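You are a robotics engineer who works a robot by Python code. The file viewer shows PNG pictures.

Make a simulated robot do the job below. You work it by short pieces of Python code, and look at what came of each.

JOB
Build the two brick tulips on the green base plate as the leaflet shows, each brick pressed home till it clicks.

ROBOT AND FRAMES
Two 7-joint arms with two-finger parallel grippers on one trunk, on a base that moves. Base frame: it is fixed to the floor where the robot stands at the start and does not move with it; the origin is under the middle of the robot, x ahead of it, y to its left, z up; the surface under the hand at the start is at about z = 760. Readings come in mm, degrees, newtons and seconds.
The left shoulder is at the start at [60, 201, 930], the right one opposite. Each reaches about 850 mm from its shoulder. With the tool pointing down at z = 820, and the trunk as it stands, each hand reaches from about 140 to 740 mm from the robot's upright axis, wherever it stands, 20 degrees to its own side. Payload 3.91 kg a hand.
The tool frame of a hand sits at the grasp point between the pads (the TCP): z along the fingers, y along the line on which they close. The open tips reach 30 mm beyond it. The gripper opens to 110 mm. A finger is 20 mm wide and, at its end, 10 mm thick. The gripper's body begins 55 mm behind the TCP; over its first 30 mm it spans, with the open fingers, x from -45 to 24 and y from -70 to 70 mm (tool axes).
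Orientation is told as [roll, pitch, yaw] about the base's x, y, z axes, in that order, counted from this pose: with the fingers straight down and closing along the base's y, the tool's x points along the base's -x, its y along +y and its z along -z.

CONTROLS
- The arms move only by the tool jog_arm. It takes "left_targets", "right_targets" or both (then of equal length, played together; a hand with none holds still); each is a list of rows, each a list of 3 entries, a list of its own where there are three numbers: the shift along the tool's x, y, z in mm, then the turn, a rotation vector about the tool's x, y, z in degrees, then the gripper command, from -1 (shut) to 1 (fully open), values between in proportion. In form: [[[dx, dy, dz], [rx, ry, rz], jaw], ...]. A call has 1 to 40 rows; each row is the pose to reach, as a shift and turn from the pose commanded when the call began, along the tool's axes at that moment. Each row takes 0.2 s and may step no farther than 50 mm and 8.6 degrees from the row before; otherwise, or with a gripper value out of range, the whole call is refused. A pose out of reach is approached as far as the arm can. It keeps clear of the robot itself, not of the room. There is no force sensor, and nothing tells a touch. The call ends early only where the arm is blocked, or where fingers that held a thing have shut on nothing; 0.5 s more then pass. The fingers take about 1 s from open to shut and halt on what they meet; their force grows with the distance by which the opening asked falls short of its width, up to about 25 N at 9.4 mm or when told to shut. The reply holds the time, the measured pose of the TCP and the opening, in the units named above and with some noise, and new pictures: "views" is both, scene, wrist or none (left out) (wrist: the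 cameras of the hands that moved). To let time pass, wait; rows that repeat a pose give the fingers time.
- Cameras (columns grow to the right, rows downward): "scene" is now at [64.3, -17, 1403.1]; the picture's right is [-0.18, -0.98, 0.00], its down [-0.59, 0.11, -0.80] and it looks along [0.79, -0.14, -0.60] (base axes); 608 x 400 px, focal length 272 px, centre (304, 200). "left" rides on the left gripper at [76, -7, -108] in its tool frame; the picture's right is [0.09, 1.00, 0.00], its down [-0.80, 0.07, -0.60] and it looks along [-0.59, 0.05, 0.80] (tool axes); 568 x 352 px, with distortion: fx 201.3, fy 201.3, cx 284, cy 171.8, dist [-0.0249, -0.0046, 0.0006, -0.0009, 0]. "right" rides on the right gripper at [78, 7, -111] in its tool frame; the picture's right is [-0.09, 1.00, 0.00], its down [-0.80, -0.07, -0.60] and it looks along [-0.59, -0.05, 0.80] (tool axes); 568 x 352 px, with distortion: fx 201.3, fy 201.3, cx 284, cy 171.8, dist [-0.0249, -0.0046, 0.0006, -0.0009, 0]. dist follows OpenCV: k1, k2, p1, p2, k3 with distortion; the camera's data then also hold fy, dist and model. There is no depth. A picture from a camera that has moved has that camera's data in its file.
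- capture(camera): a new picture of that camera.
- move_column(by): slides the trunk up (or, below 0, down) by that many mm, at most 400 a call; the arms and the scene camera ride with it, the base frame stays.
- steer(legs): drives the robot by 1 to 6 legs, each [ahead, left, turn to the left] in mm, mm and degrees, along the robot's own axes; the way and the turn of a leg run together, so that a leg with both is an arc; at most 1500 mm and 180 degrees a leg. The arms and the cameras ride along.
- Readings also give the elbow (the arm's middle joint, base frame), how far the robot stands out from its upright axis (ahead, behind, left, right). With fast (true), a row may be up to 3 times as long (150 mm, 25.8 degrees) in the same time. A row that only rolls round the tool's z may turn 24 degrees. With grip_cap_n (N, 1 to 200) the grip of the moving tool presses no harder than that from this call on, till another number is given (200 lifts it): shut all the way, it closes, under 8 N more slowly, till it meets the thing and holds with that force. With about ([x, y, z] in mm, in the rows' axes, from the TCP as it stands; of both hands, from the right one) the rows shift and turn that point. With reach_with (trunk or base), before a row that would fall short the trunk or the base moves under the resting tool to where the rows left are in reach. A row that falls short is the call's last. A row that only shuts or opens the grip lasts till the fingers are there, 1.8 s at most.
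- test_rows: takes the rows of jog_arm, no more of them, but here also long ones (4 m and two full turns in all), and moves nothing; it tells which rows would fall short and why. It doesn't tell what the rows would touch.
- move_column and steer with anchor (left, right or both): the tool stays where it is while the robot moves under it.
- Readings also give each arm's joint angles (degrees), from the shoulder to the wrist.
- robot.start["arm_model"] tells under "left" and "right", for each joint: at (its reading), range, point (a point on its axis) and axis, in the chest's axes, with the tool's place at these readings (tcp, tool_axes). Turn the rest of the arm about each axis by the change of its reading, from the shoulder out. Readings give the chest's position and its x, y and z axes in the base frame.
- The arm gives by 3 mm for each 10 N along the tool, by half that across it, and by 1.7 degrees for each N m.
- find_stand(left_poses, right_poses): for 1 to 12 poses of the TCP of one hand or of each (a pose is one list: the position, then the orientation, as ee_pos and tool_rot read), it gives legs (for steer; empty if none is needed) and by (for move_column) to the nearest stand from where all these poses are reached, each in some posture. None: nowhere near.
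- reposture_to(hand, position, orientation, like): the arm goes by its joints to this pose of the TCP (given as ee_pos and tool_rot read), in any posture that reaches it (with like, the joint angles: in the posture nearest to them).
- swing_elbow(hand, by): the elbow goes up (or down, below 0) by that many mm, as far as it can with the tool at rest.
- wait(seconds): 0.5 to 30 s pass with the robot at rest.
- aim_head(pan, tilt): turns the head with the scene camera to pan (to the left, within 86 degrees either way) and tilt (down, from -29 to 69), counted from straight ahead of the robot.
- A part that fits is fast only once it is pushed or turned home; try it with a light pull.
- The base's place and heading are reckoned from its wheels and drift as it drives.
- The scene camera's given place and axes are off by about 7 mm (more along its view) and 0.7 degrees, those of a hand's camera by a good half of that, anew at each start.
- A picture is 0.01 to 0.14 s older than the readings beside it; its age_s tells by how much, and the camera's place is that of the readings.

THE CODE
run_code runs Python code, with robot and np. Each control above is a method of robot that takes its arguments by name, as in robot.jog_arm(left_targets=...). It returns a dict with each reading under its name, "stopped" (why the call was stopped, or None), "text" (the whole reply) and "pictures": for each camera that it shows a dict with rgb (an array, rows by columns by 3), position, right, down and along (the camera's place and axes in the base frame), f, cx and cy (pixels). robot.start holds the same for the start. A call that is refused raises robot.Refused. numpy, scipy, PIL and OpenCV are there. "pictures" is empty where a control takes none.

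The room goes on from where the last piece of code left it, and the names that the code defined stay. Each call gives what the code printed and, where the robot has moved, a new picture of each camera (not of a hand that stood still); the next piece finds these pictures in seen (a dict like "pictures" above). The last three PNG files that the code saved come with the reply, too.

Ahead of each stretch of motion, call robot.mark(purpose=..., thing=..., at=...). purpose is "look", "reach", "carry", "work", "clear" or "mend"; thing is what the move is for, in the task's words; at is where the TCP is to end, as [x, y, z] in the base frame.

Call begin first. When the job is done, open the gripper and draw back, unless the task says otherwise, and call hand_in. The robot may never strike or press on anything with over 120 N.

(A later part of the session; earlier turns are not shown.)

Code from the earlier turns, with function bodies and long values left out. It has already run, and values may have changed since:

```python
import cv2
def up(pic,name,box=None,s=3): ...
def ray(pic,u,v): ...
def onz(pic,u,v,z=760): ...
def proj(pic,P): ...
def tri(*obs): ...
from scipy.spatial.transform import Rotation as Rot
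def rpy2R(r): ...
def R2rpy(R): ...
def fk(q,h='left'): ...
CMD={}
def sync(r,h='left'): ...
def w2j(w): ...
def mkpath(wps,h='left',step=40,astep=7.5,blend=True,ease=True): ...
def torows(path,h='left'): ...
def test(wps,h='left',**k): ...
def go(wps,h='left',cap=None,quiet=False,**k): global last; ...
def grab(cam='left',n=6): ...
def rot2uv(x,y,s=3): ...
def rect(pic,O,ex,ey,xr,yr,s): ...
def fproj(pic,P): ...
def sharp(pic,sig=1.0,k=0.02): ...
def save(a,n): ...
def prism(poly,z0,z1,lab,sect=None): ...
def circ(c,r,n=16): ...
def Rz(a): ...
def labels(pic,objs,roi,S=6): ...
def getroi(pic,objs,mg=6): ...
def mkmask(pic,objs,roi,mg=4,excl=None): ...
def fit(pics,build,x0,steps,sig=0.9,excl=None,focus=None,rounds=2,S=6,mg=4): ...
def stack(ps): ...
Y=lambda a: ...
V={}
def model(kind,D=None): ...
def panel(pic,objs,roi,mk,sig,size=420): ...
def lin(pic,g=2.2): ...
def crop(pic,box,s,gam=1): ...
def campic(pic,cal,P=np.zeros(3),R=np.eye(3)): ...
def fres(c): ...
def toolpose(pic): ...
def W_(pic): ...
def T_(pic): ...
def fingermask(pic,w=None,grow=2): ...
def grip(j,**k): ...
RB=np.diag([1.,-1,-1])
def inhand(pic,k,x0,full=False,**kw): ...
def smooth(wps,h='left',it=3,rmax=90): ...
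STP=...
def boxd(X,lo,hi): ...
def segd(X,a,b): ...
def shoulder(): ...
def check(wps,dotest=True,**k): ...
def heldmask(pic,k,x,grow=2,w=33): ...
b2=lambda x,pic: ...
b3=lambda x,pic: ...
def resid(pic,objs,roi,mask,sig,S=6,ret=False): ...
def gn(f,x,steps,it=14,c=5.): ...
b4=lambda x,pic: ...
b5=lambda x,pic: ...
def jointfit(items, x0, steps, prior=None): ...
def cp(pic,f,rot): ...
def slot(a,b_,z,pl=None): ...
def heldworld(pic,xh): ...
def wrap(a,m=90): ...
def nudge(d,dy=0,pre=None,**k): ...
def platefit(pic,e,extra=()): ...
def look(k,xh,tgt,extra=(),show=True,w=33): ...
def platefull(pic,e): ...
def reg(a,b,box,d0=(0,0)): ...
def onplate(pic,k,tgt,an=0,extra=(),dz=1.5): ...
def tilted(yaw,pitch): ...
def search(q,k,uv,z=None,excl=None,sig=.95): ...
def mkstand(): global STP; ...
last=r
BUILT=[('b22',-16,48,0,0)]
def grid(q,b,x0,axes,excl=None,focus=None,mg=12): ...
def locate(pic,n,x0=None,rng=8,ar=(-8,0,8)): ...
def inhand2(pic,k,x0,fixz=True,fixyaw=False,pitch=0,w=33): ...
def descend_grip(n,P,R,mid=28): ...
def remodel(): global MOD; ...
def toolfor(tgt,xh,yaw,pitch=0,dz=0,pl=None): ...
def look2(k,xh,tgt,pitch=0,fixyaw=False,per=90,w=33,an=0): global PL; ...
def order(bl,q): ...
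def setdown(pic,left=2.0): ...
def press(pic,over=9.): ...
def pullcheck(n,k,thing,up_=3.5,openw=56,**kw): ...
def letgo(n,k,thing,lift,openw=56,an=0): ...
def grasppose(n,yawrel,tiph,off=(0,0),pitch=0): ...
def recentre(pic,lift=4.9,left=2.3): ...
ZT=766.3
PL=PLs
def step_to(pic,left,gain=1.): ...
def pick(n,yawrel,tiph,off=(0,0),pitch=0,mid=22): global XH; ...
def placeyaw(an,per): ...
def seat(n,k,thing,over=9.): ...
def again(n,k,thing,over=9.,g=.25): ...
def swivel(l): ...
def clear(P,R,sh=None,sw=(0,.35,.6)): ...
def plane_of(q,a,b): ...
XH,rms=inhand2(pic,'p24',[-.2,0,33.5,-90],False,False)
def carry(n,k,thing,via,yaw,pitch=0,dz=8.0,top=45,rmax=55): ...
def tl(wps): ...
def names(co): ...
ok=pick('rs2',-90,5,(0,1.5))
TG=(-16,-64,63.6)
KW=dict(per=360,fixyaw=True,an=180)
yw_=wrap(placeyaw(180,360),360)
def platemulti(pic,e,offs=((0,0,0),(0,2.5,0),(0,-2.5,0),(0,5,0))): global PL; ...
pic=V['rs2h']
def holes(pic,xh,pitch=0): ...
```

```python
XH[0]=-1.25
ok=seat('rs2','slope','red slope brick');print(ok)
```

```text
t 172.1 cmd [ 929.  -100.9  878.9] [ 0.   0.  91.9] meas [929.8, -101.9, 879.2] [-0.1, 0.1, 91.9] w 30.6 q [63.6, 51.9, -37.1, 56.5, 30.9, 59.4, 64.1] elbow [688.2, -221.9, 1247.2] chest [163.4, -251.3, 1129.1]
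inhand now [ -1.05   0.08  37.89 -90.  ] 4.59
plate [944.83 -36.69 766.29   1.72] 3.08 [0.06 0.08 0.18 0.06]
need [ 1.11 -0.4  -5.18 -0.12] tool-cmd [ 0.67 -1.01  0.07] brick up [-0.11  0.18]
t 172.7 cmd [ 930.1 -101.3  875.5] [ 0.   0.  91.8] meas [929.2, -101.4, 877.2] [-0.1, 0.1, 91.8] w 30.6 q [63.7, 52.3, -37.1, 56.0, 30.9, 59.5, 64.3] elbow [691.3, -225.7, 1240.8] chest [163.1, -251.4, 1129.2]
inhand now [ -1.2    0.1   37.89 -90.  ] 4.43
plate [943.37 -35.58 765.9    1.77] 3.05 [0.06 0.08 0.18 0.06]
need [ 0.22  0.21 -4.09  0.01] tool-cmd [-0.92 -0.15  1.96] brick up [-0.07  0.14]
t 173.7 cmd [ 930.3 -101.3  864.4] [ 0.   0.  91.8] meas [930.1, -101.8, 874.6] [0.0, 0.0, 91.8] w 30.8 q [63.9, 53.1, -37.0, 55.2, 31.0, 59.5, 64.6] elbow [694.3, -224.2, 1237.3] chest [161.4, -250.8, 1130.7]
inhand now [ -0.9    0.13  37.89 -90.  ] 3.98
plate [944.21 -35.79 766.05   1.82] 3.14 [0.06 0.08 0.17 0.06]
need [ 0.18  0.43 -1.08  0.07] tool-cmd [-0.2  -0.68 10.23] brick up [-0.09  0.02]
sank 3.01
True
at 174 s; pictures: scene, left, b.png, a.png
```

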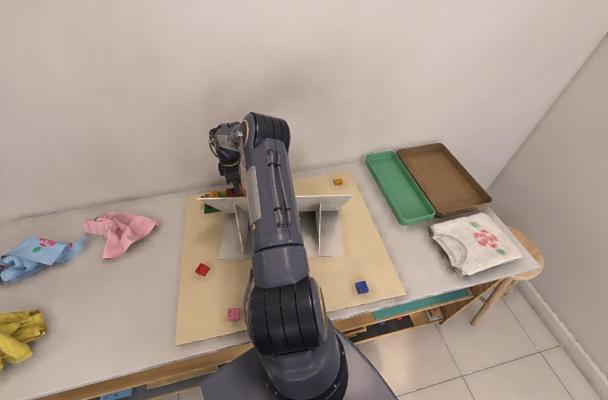

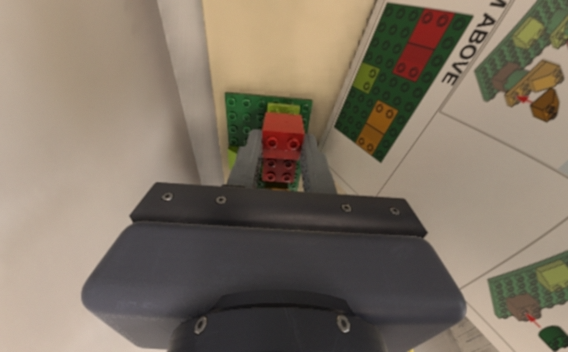

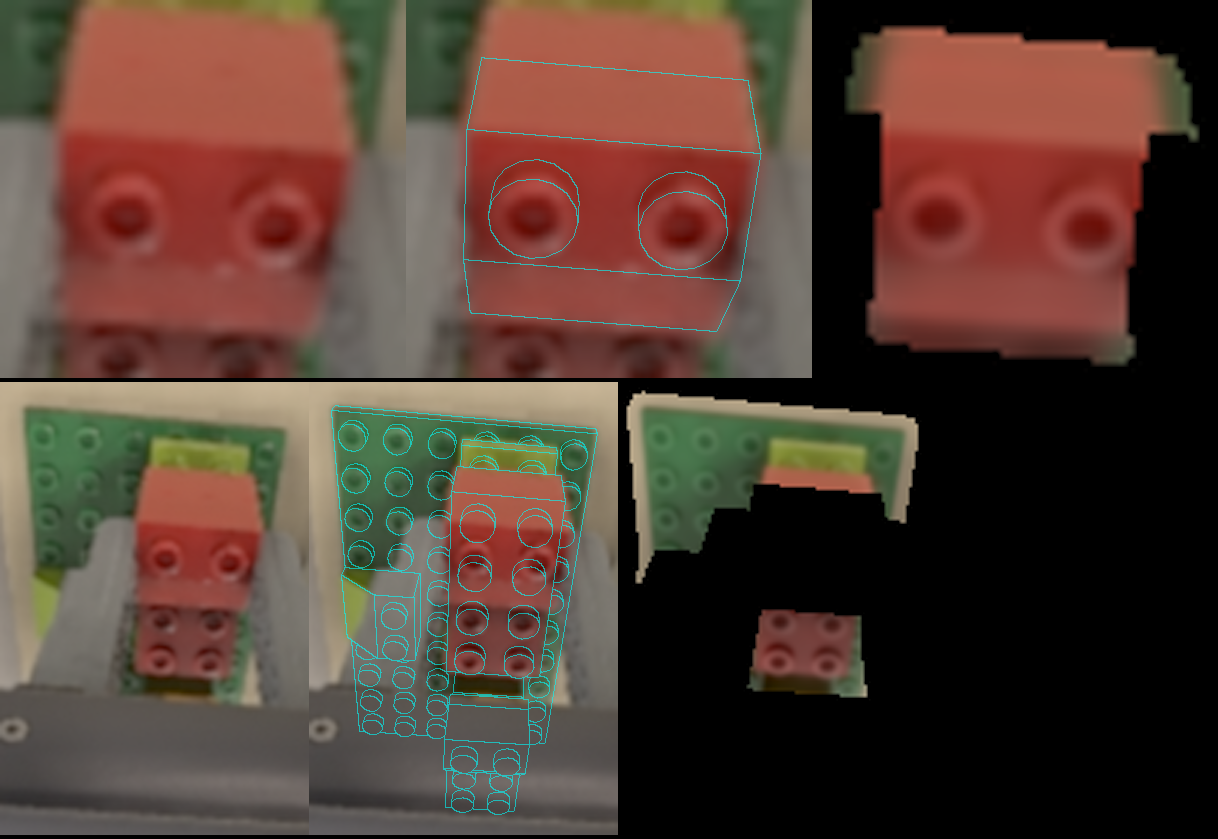

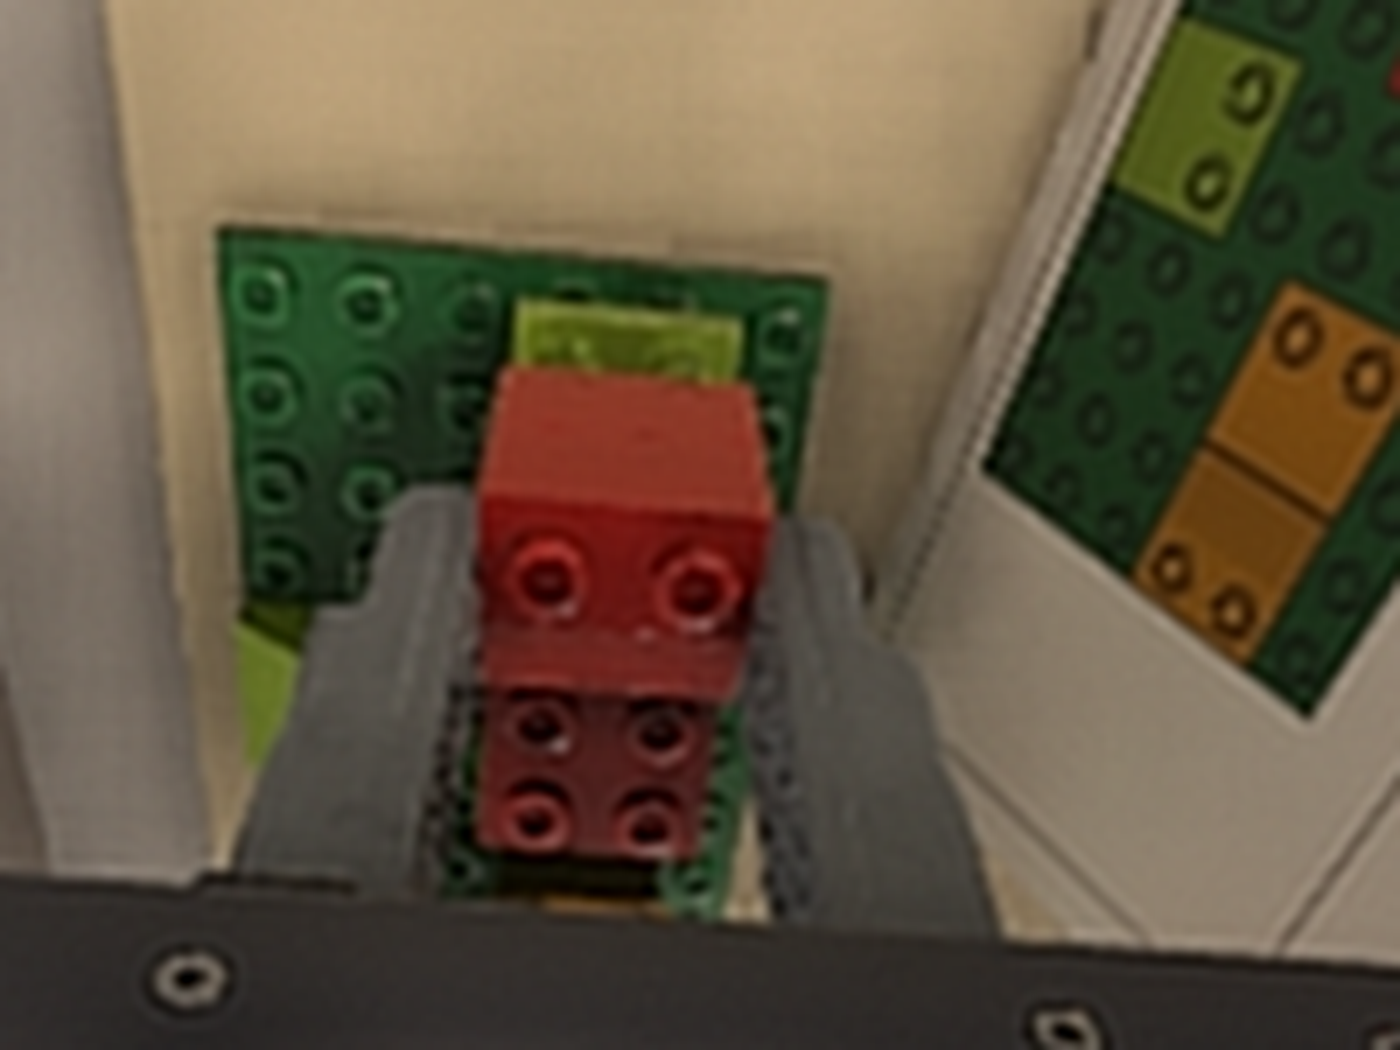

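```python
ok=pullcheck('rs2','slope','red slope brick',up_=3.8,openw=54,**KW);print(ok)
```

```text
t 174.8 cmd [ 930.1 -101.3  878.7] [ 0.   0.  91.8] meas [930.8, -101.9, 878.1] [0.0, 0.3, 91.8] w 30.4 q [63.6, 52.1, -37.0, 56.2, 30.9, 59.5, 64.3] elbow [687.9, -225.8, 1243.5] chest [163.8, -251.5, 1130.0]
inhand now [ -0.88   0.11  37.89 -90.  ] 3.94
plate [944.57 -36.14 769.68   1.81] 3.16 [0.06 0.09 0.18 0.06]
need [ 0.12  0.19 -0.97  0.05] tool-cmd [ 0.47 -0.63 -0.52] brick up [-0.01  0.26]
change on pull [-0.06 -0.24  0.11 -0.02] plate lifted 3.38
t 175.7 cmd [ 930.1 -101.3  874.8] [ 0.   0.  91.8] meas [930.1, -101.6, 874.4] [0.0, 0.2, 91.8] w 30.4 q [63.9, 52.5, -36.9, 56.0, 31.0, 59.3, 64.3] elbow [691.1, -224.1, 1241.9] chest [163.7, -251.5, 1130.0]
t 176.4 cmd [ 930.1 -101.3  874.8] [ 0.   0.  91.8] meas [930.4, -101.9, 874.3] [0.1, 0.2, 91.8] w 53.5 q [63.8, 52.6, -36.9, 55.8, 30.9, 59.4, 64.4] elbow [688.2, -221.4, 1237.9] chest [163.7, -251.5, 1130.0]
released; plate [943.83 -36.38 766.49   1.77] 3.31
True
at 176 s; pictures: scene, left, b.png, a.png
```

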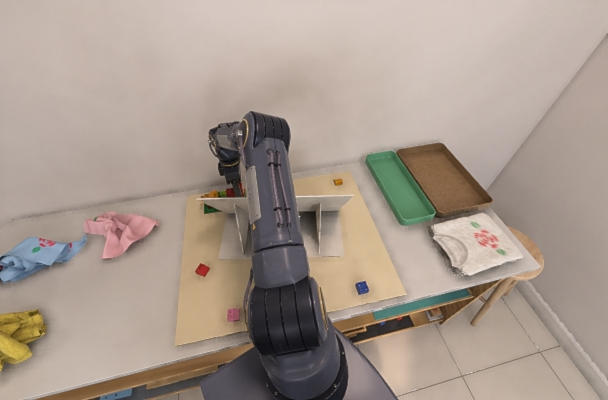

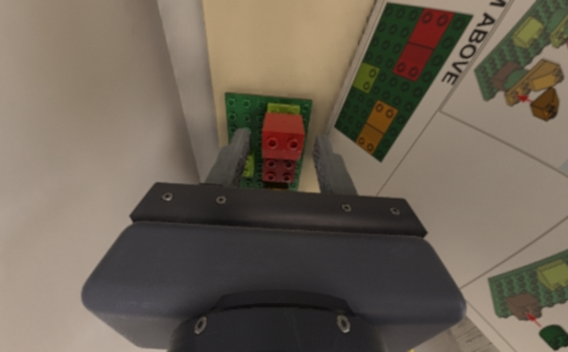

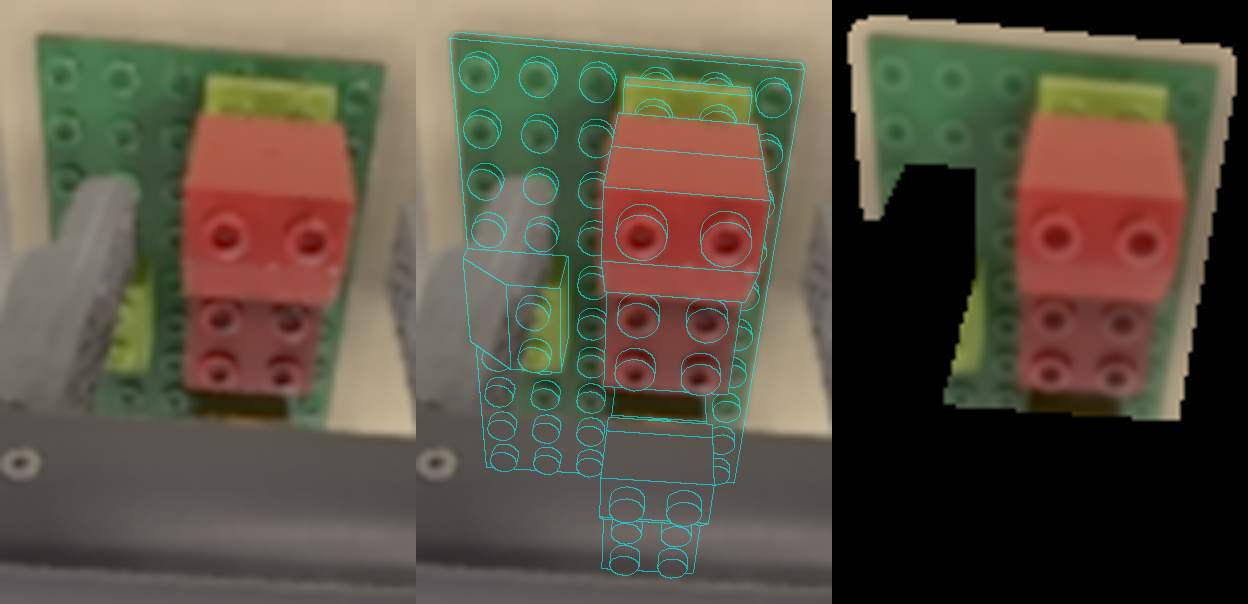

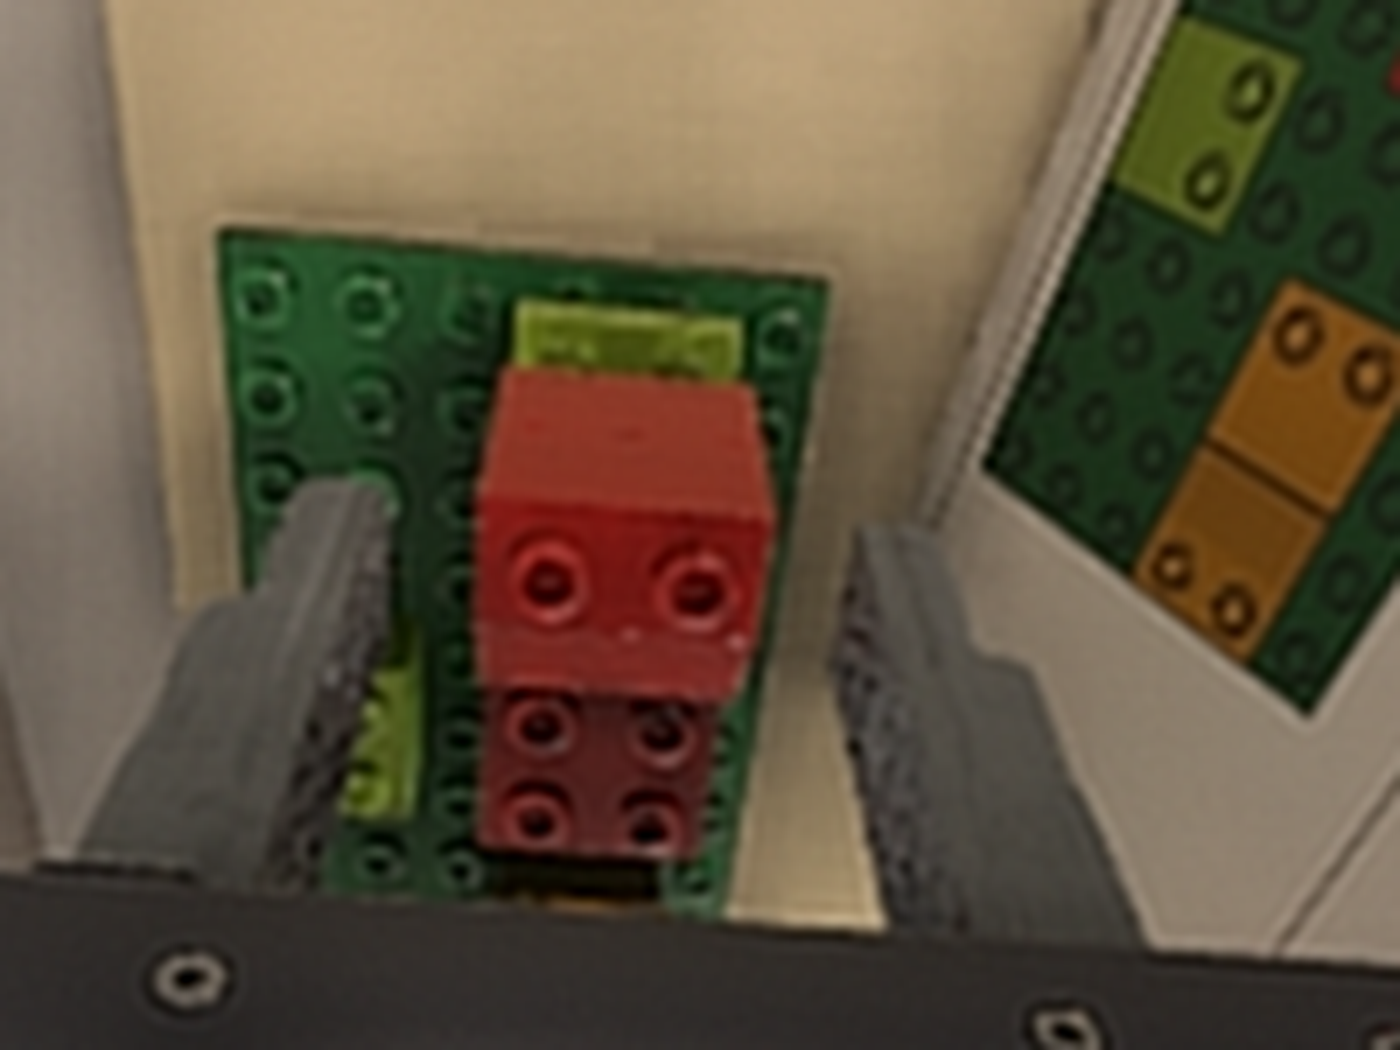

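```python
Pg_,Rg_=grasppose('rs1',-270,5,(0,1.5));Pc_,Rc_=CMD['left']
wp_=smooth([(Pc_+[0,0,55],Rc_),([865,125,930],Y(75),w2j(62)),([690,135,895],Y(64)),(Pg_+[0,18,58],Rg_),(Pg_+[0,0,35],Rg_)],rmax=60)
robot.mark(purpose='reach',thing='red slope brick',at=Pg_.round().tolist())
print(clear(Pg_,Rg_,sw=(-.3,0,.35,.6,.8)))
assert check(wp_,step=45)
go(wp_,step=45)
V['rs1a']=pic=grab();locate(pic,'rs1',rng=8,ar=(-6,0,6))
el_=np.array(last['left_elbow']);print('forearm clearance',segd(STP,el_,CMD['left'][0]+[0,0,205])-45)
```

```text
(np.float64(48.905069021328345), np.float64(26.76203577890753), np.float64(320.14281334831503), np.float64(402.25913826145535))
rows 14 min clearance hand/arm/wall [45. 44. 63.] at [ 8 13  0] reach 393.0 592.0
every row is in reach
t 179.6 cmd [658.   27.7 839.3] [ 0.  0. 62.] meas [657.2, 23.9, 838.1] [-0.2, -0.3, 62.0] w 62.4 q [93.4, 35.3, -19.9, 106.4, 42.7, 26.2, -14.9] elbow [626.0, -112.2, 1324.4] chest [162.9, -250.5, 1130.1]
rs1 [660.03  27.72 331.31] rms 2.55 free z [660.53  28.76 763.9  331.18] tool-cmd [-0.71 -3.73 -1.34]
forearm clearance 46.972571237618766
at 180 s; pictures: scene, left, b.png
```

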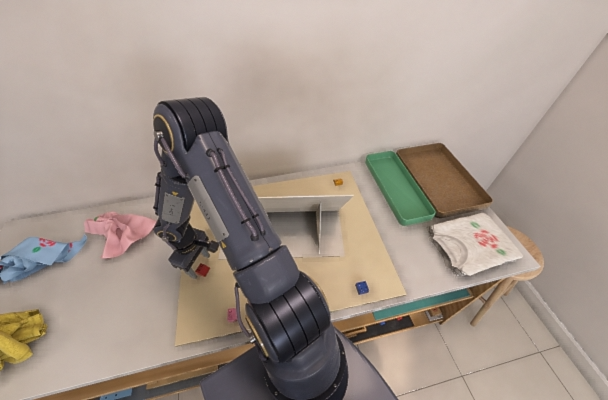

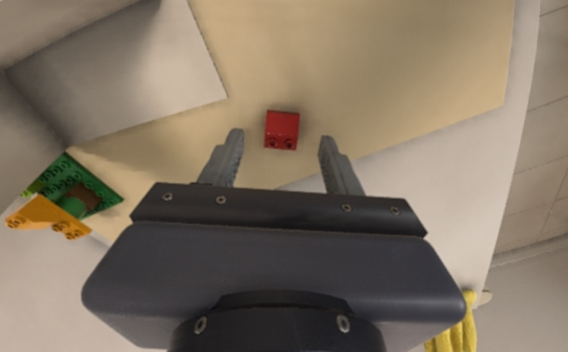

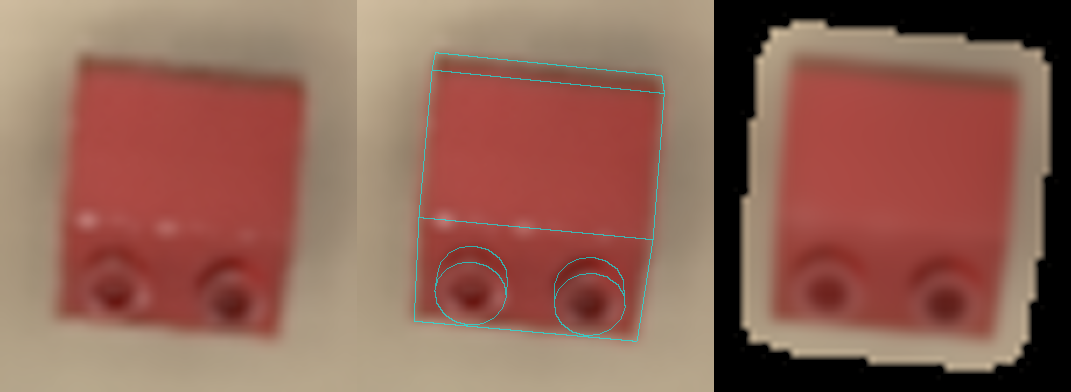

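```python
ok=pick('rs1',-270,5,(0,1.5));print(ok)
TG=(-16,-32,63.6);KW=dict(per=360,fixyaw=True,an=0)
yw_=wrap(placeyaw(0,360),360);print(yw_)
if ok:
    Pc_,Rc_=CMD['left']
    via_=[(Pc_+[0,8,45],Rc_),([695,135,895],Y(64)),([870,125,930],Y(78))]
    carry('rs1','slope','red slope brick',via_,yw_,dz=10.5,top=42,rmax=60)
```

```text
rows 1 min clearance hand/arm/wall [ 48.  32. 317.] at [0 0 0] reach 406.0 406.0
t 180.4 cmd [661.1  30.9 804.3] [ 0.   0.  61.3] meas [659.9, 29.3, 802.6] [0.1, -0.2, 61.3] w 62.4 q [96.0, 41.1, -16.5, 103.0, 45.1, 23.5, -17.6] elbow [634.7, -94.4, 1293.4] chest [162.9, -250.4, 1130.1]
t 181.6 cmd [661.1  30.9 804.3] [ 0.   0.  61.3] meas [661.3, 30.4, 803.1] [0.2, -0.1, 61.4] w 30.7 q [95.6, 41.1, -17.0, 102.8, 44.8, 23.8, -17.1] elbow [633.9, -97.1, 1292.7] chest [162.8, -250.5, 1130.0]
expected [ 1.5   0.   37.41 90.  ]
free z (array([ 1.39274672,  0.1796967 , 37.74829469, 90.        ]), np.float64(2.56)) before closing (array([ 0.94341194, -0.39126213, 37.69060163, 89.79643722]), np.float64(2.31))
XH [ 1.6   0.16 37.41 90.  ] 2.58
True
91.765882319907
rows 16 min clearance hand/arm/wall [46. 39. 62.] at [ 4  0 13] reach 403.0 598.0
every row is in reach
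t 185.1 cmd [928.9 -67.3 883.8] [ 0.   0.  91.8] meas [928.8, -68.8, 882.4] [-0.2, 0.2, 91.6] w 30.7 q [67.1, 52.6, -38.4, 54.1, 33.3, 61.4, 60.2] elbow [690.1, -209.0, 1237.1] chest [163.4, -251.0, 1130.3]
inhand now [ 1.73  0.06 37.41 90.  ] 3.14
plate [944.75 -36.01 765.73   1.88] 3.22 [0.04 0.04 0.12 0.04]
need [  1.28   1.79 -10.26   0.3 ] tool-cmd [-0.42 -1.31 -0.82] brick up [-0.2   0.22]
at 185 s; pictures: scene, left, c.png, b.png, a.png
```

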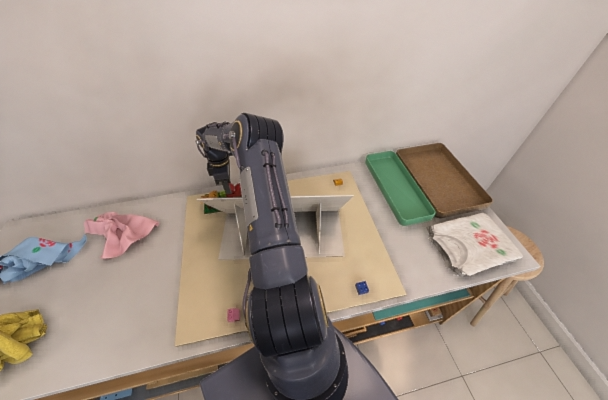

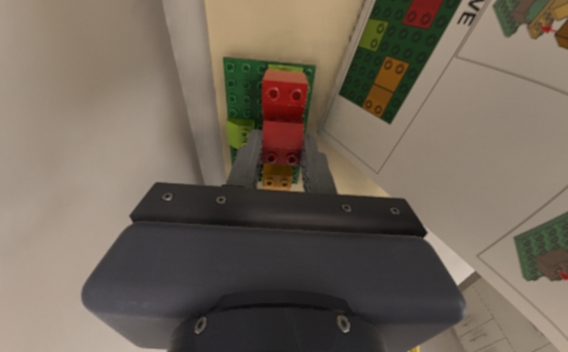

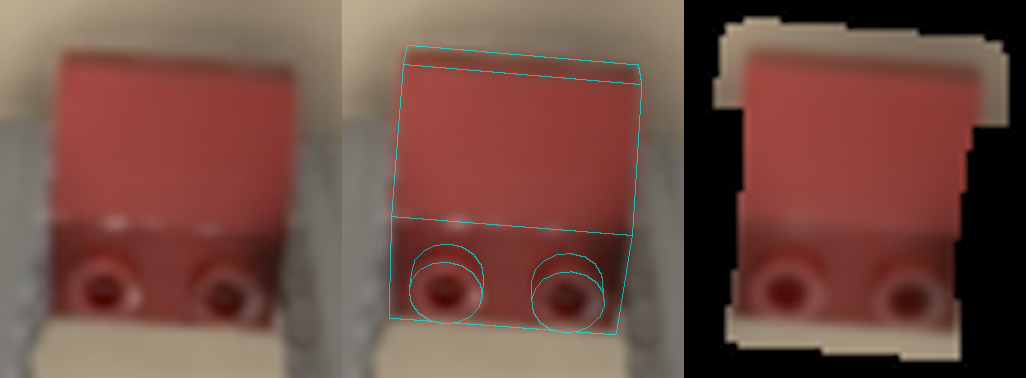

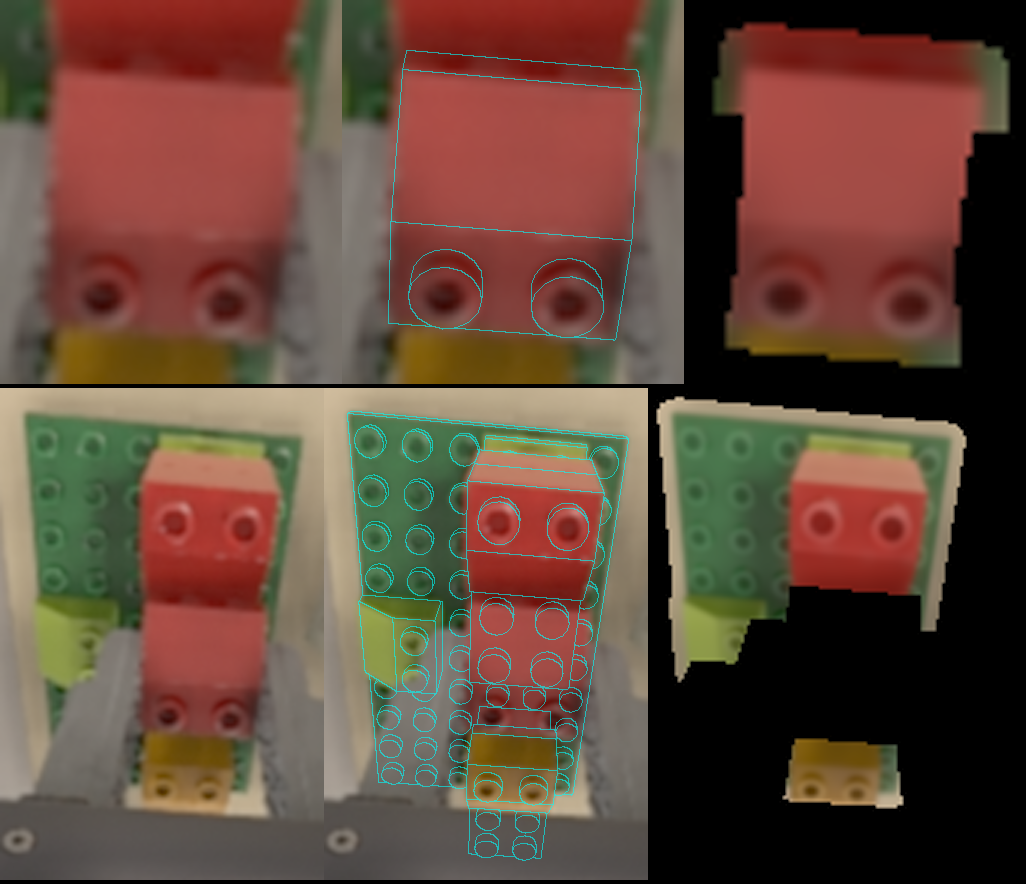

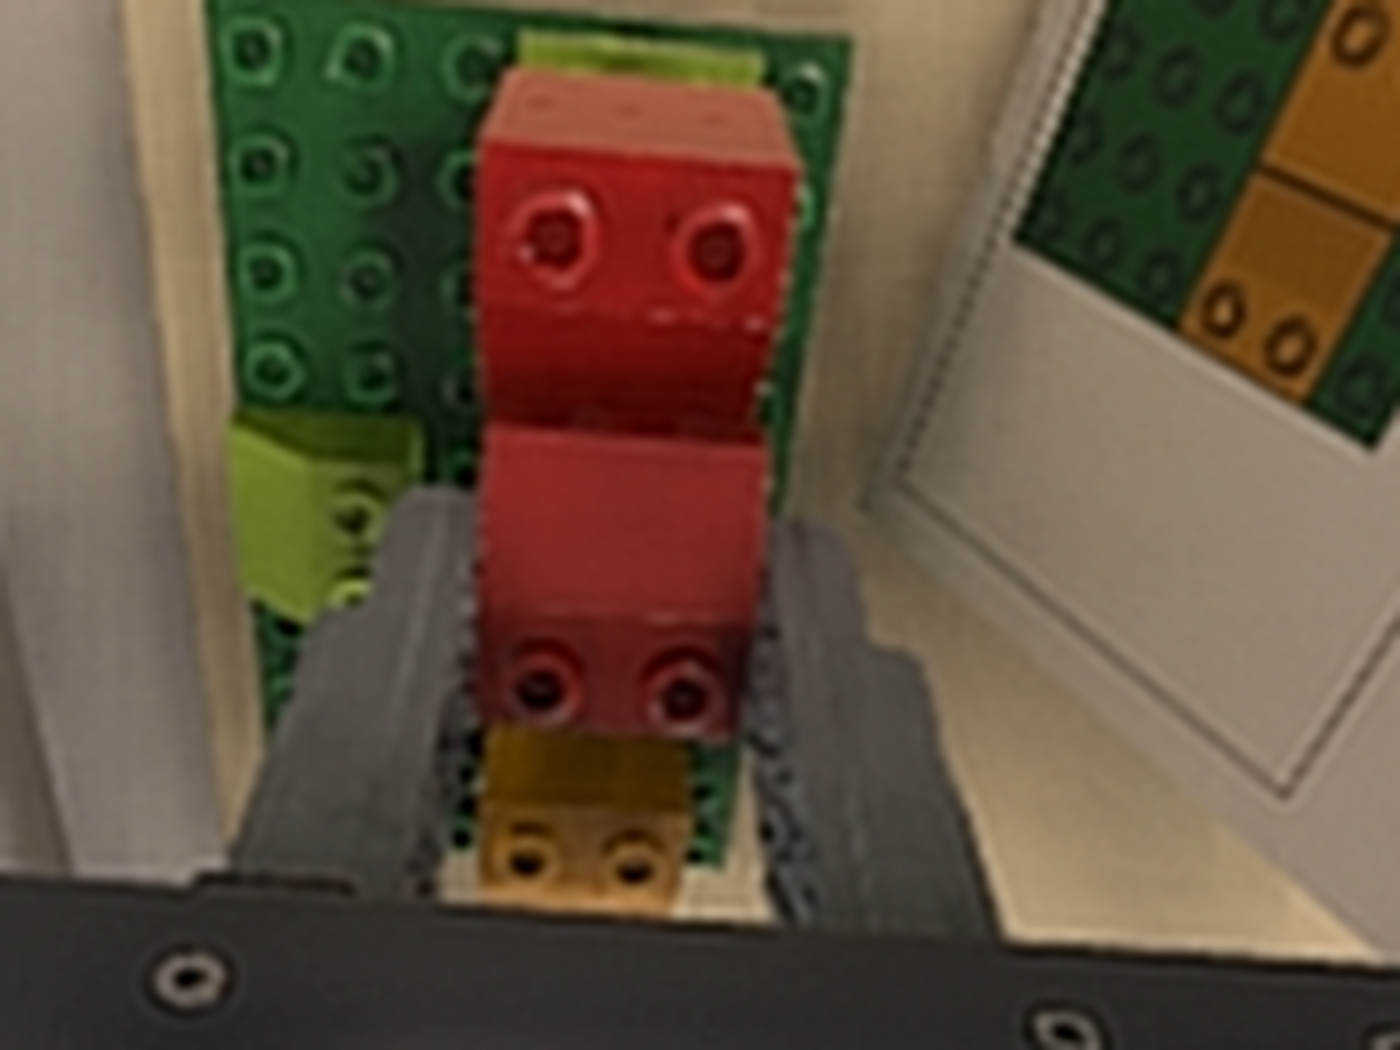

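```python
def seat2(n,k,thing,over=9.,mid=6.4):
    pic=V[n+'h'];robot.mark(purpose='work',thing=thing,at=(CMD['left'][0]+pic['need'][:3]).round().tolist())
    e=(toolpose(pic)[0]-pic['cmd'][0])[:2]
    pic=dict(pic);pic['need']=pic['need'].copy();pic['need'][:2]+=.3*e
    step_to(pic,mid);pic=look2(k,XH,TG,**KW);setdown(pic,2.0)
    V[n+'i']=pic=look2(k,XH,TG,**KW)
    if (np.abs(pic['need'][:2]).max()<0.5 and pic['need'][2]>-4.5) or pic['need'][2]>-2.6:
        press(pic,over);V[n+'j']=pic=look2(k,XH,TG,**KW);print('sank',round(pic['need'][2]-V[n+'i']['need'][2],2));return True
    print('NOT PRESSED');return False
ok=seat2('rs1','slope','red slope brick');print(ok)
```

```text
t 185.9 cmd [930.1 -65.9 880. ] [ 0.   0.  92.1] meas [930.2, -66.9, 880.0] [-0.1, 0.3, 92.1] w 30.7 q [67.6, 53.5, -38.3, 52.9, 33.5, 61.8, 60.8] elbow [695.6, -207.1, 1235.1] chest [163.4, -251.0, 1130.3]
inhand now [ 1.8   0.11 37.41 90.  ] 3.15
plate [944.13 -36.51 766.74   1.84] 3.25 [0.03 0.04 0.11 0.04]
need [-0.91 -0.47 -6.4  -0.21] tool-cmd [-0.   -0.9   0.19] brick up [-0.15  0.27]
t 186.5 cmd [929.2 -66.3 875.6] [ 0.   0.  91.9] meas [928.9, -67.1, 876.0] [-0.1, 0.3, 92.0] w 30.7 q [67.7, 53.8, -38.2, 52.9, 33.6, 61.5, 60.8] elbow [694.6, -206.2, 1233.4] chest [163.3, -251.0, 1130.4]
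inhand now [ 1.63  0.14 37.41 90.  ] 2.94
plate [944.51 -36.25 765.43   1.96] 3.25 [0.03 0.04 0.11 0.04]
need [ 0.08 -0.13 -3.72 -0.03] tool-cmd [ 0.35 -0.55  0.6 ] brick up [-0.17  0.25]
t 187.7 cmd [929.4 -66.3 863.4] [ 0.   0.  91.9] meas [930.1, -66.0, 873.7] [-0.3, 0.2, 91.9] w 30.7 q [68.0, 54.4, -37.9, 52.4, 33.8, 61.2, 60.7] elbow [695.0, -206.9, 1229.4] chest [162.3, -250.9, 1131.3]
inhand now [ 1.75  0.19 37.41 90.  ] 3.01
plate [945.31 -35.53 766.4    1.99] 3.48 [0.04 0.04 0.12 0.04]
need [ 0.06 -0.12 -0.17  0.06] tool-cmd [ 0.86  0.14 10.14] brick up [-0.35  0.23]
sank 3.55
True
at 188 s; pictures: scene, left, b.png, a.png
```

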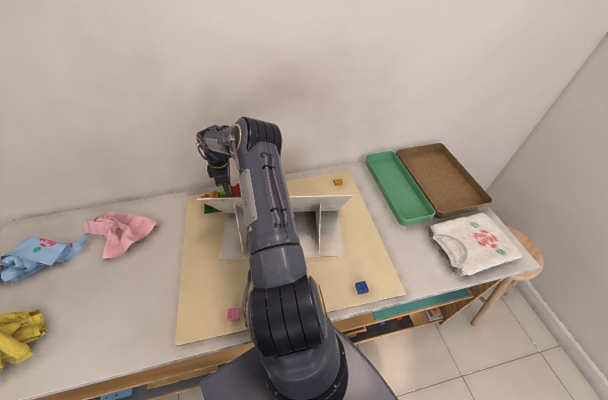

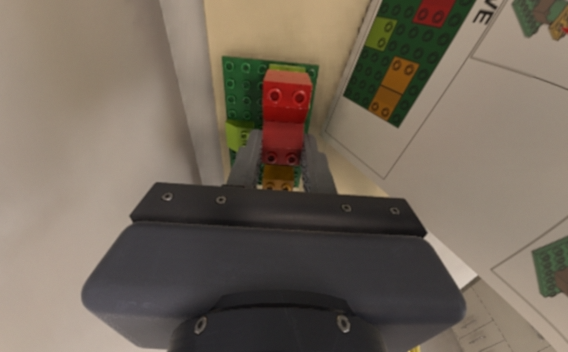

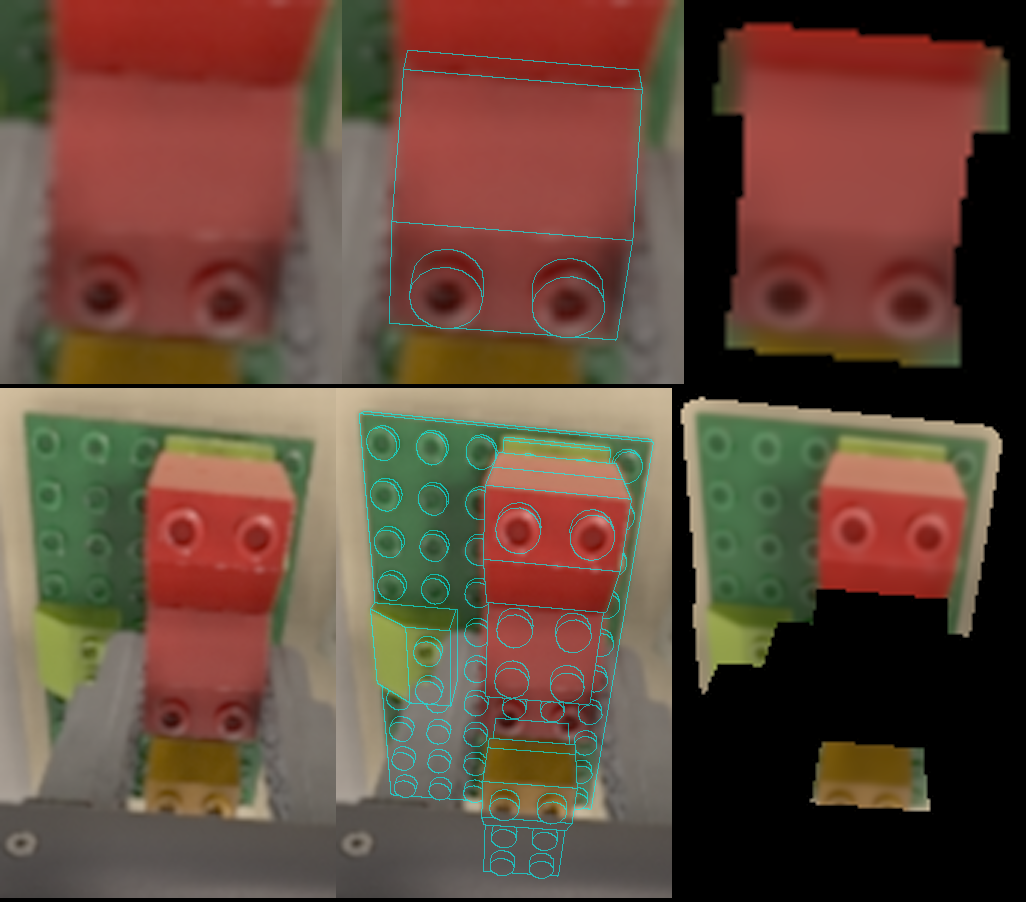

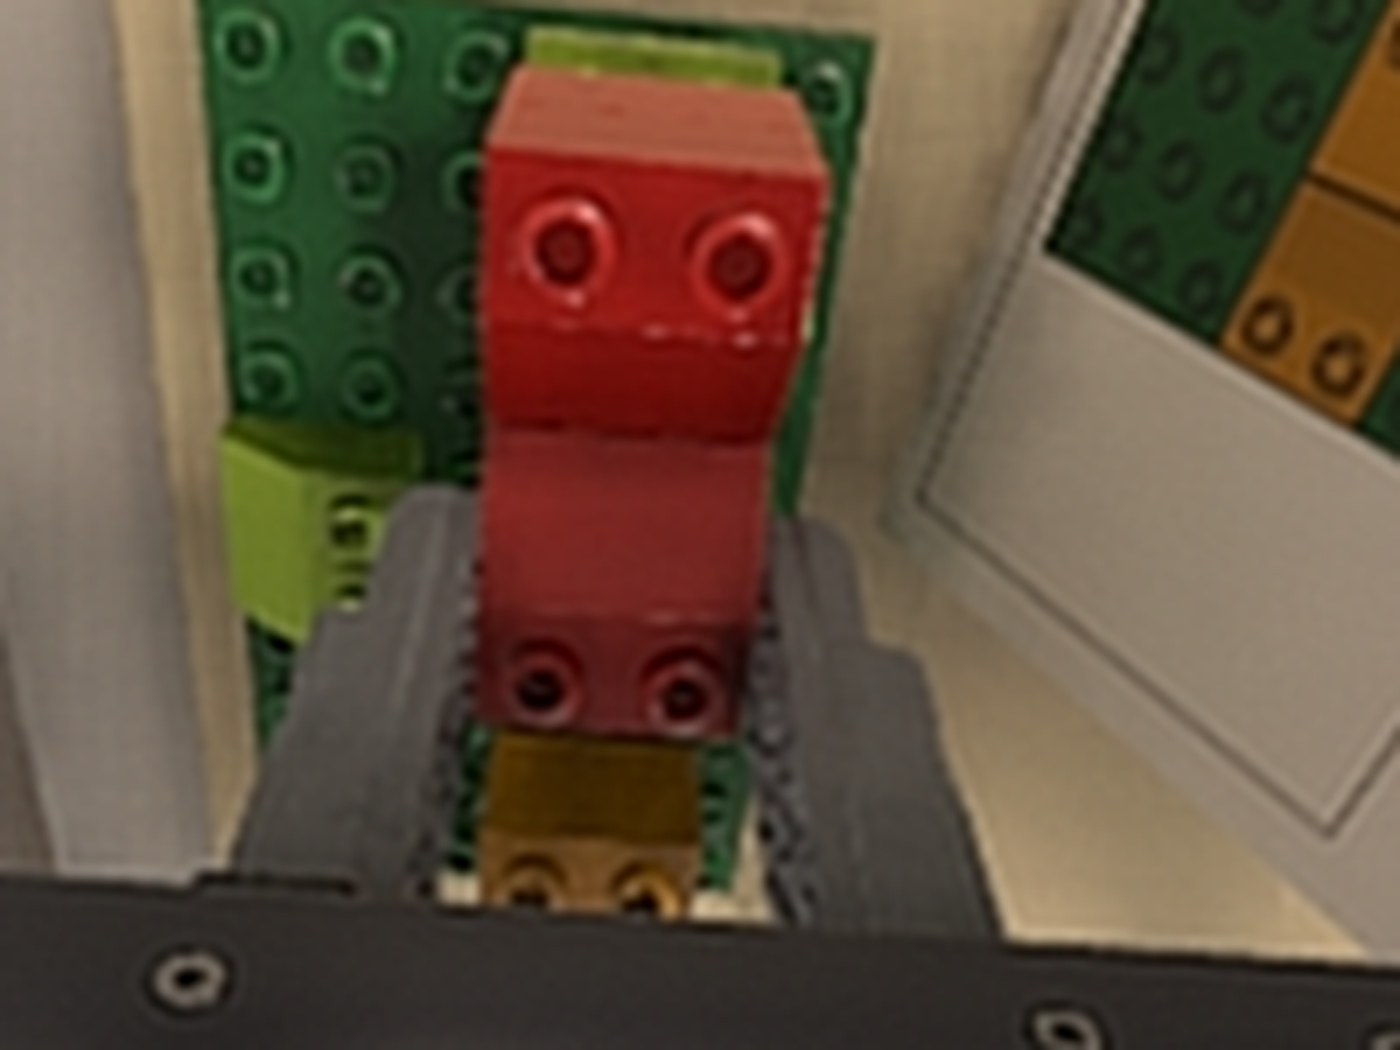

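```python
ok=pullcheck('rs1','slope','red slope brick',up_=3.5,openw=54,**KW);print(ok)
Pc_,Rc_=CMD['left']
for pt_ in (0,4,8,12,16):
    Pg_,Rg_=grasppose('os2',-90,5.5,(0,1.5),pt_)
    wp_=smooth([(Pc_+[0,0,50],Rc_),([935,-260,920],tilted(60,pt_*.4),w2j(62)),(Pg_+[0,25,72],tilted(10,pt_)),(Pg_+[0,0,35],Rg_)],rmax=50)
    print(pt_,Pg_.round());check(wp_+[(Pg_,Rg_)],step=45)
```

```text
t 188.7 cmd [929.2 -66.3 877. ] [ 0.   0.  91.9] meas [929.4, -66.6, 875.8] [-0.1, 0.3, 92.2] w 30.7 q [67.6, 53.6, -38.0, 53.5, 33.5, 61.1, 60.7] elbow [690.2, -205.1, 1232.3] chest [163.3, -250.8, 1130.5]
inhand now [ 1.69  0.16 37.41 90.  ] 2.91
plate [943.67 -36.04 768.63   2.1 ] 3.49 [0.04 0.04 0.12 0.04]
need [-0.01 -0.12 -0.27  0.02] tool-cmd [-0.31 -0.38 -1.06] brick up [-0.13  0.27]
change on pull [-0.07  0.01 -0.11 -0.04] plate lifted 2.33
t 189.2 cmd [929.2 -66.3 874.1] [ 0.   0.  91.9] meas [929.2, -67.2, 872.8] [-0.1, 0.3, 92.2] w 30.7 q [67.8, 53.9, -38.0, 53.2, 33.6, 61.0, 60.7] elbow [693.0, -210.0, 1231.3] chest [163.4, -250.8, 1130.6]
t 190.0 cmd [929.2 -66.3 874.1] [ 0.   0.  91.9] meas [929.5, -67.5, 872.8] [-0.1, 0.2, 92.2] w 53.9 q [67.8, 54.0, -38.0, 53.0, 33.5, 61.2, 60.8] elbow [693.0, -210.0, 1231.3] chest [163.3, -250.8, 1130.6]
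released; plate [943.97 -36.53 766.03   2.15] 3.27
True
0 [ 967. -494.  805.]
rows 15 min clearance hand/arm/wall [ 56. -19.  55.] at [ 0 14 11] reach 562.0 664.0
left hand would fall short: row 14, 15 (row 14: joint 4 at its end (1 is at the shoulder); short by 22.0 mm and 2.0 degrees; no clear posture reaches the last pose from here; it does with the base 100.0 mm ahead and 0.0 to the left; it does with the tool turned by [2.0, -30.0, 0.0] degrees about the base axes; with reach_with the robot looks for a place from which the rows are in reach)
4 [ 965. -495.  805.]
rows 15 min clearance hand/arm/wall [56. -7. 61.] at [ 0 14  2] reach 560.0 649.0
every row is in reach
8 [ 963. -495.  804.]
rows 15 min clearance hand/arm/wall [56. 24. 61.] at [ 0 14  2] reach 558.0 636.0
every row is in reach
12 [ 960. -495.  804.]
rows 15 min clearance hand/arm/wall [56. 33. 61.] at [ 0 14  2] reach 556.0 622.0
every row is in reach
16 [ 958. -495.  804.]
rows 15 min clearance hand/arm/wall [54. 35. 61.] at [14 14  1] reach 554.0 610.0
every row is in reach
at 190 s; pictures: scene, left, b.png, a.png
```

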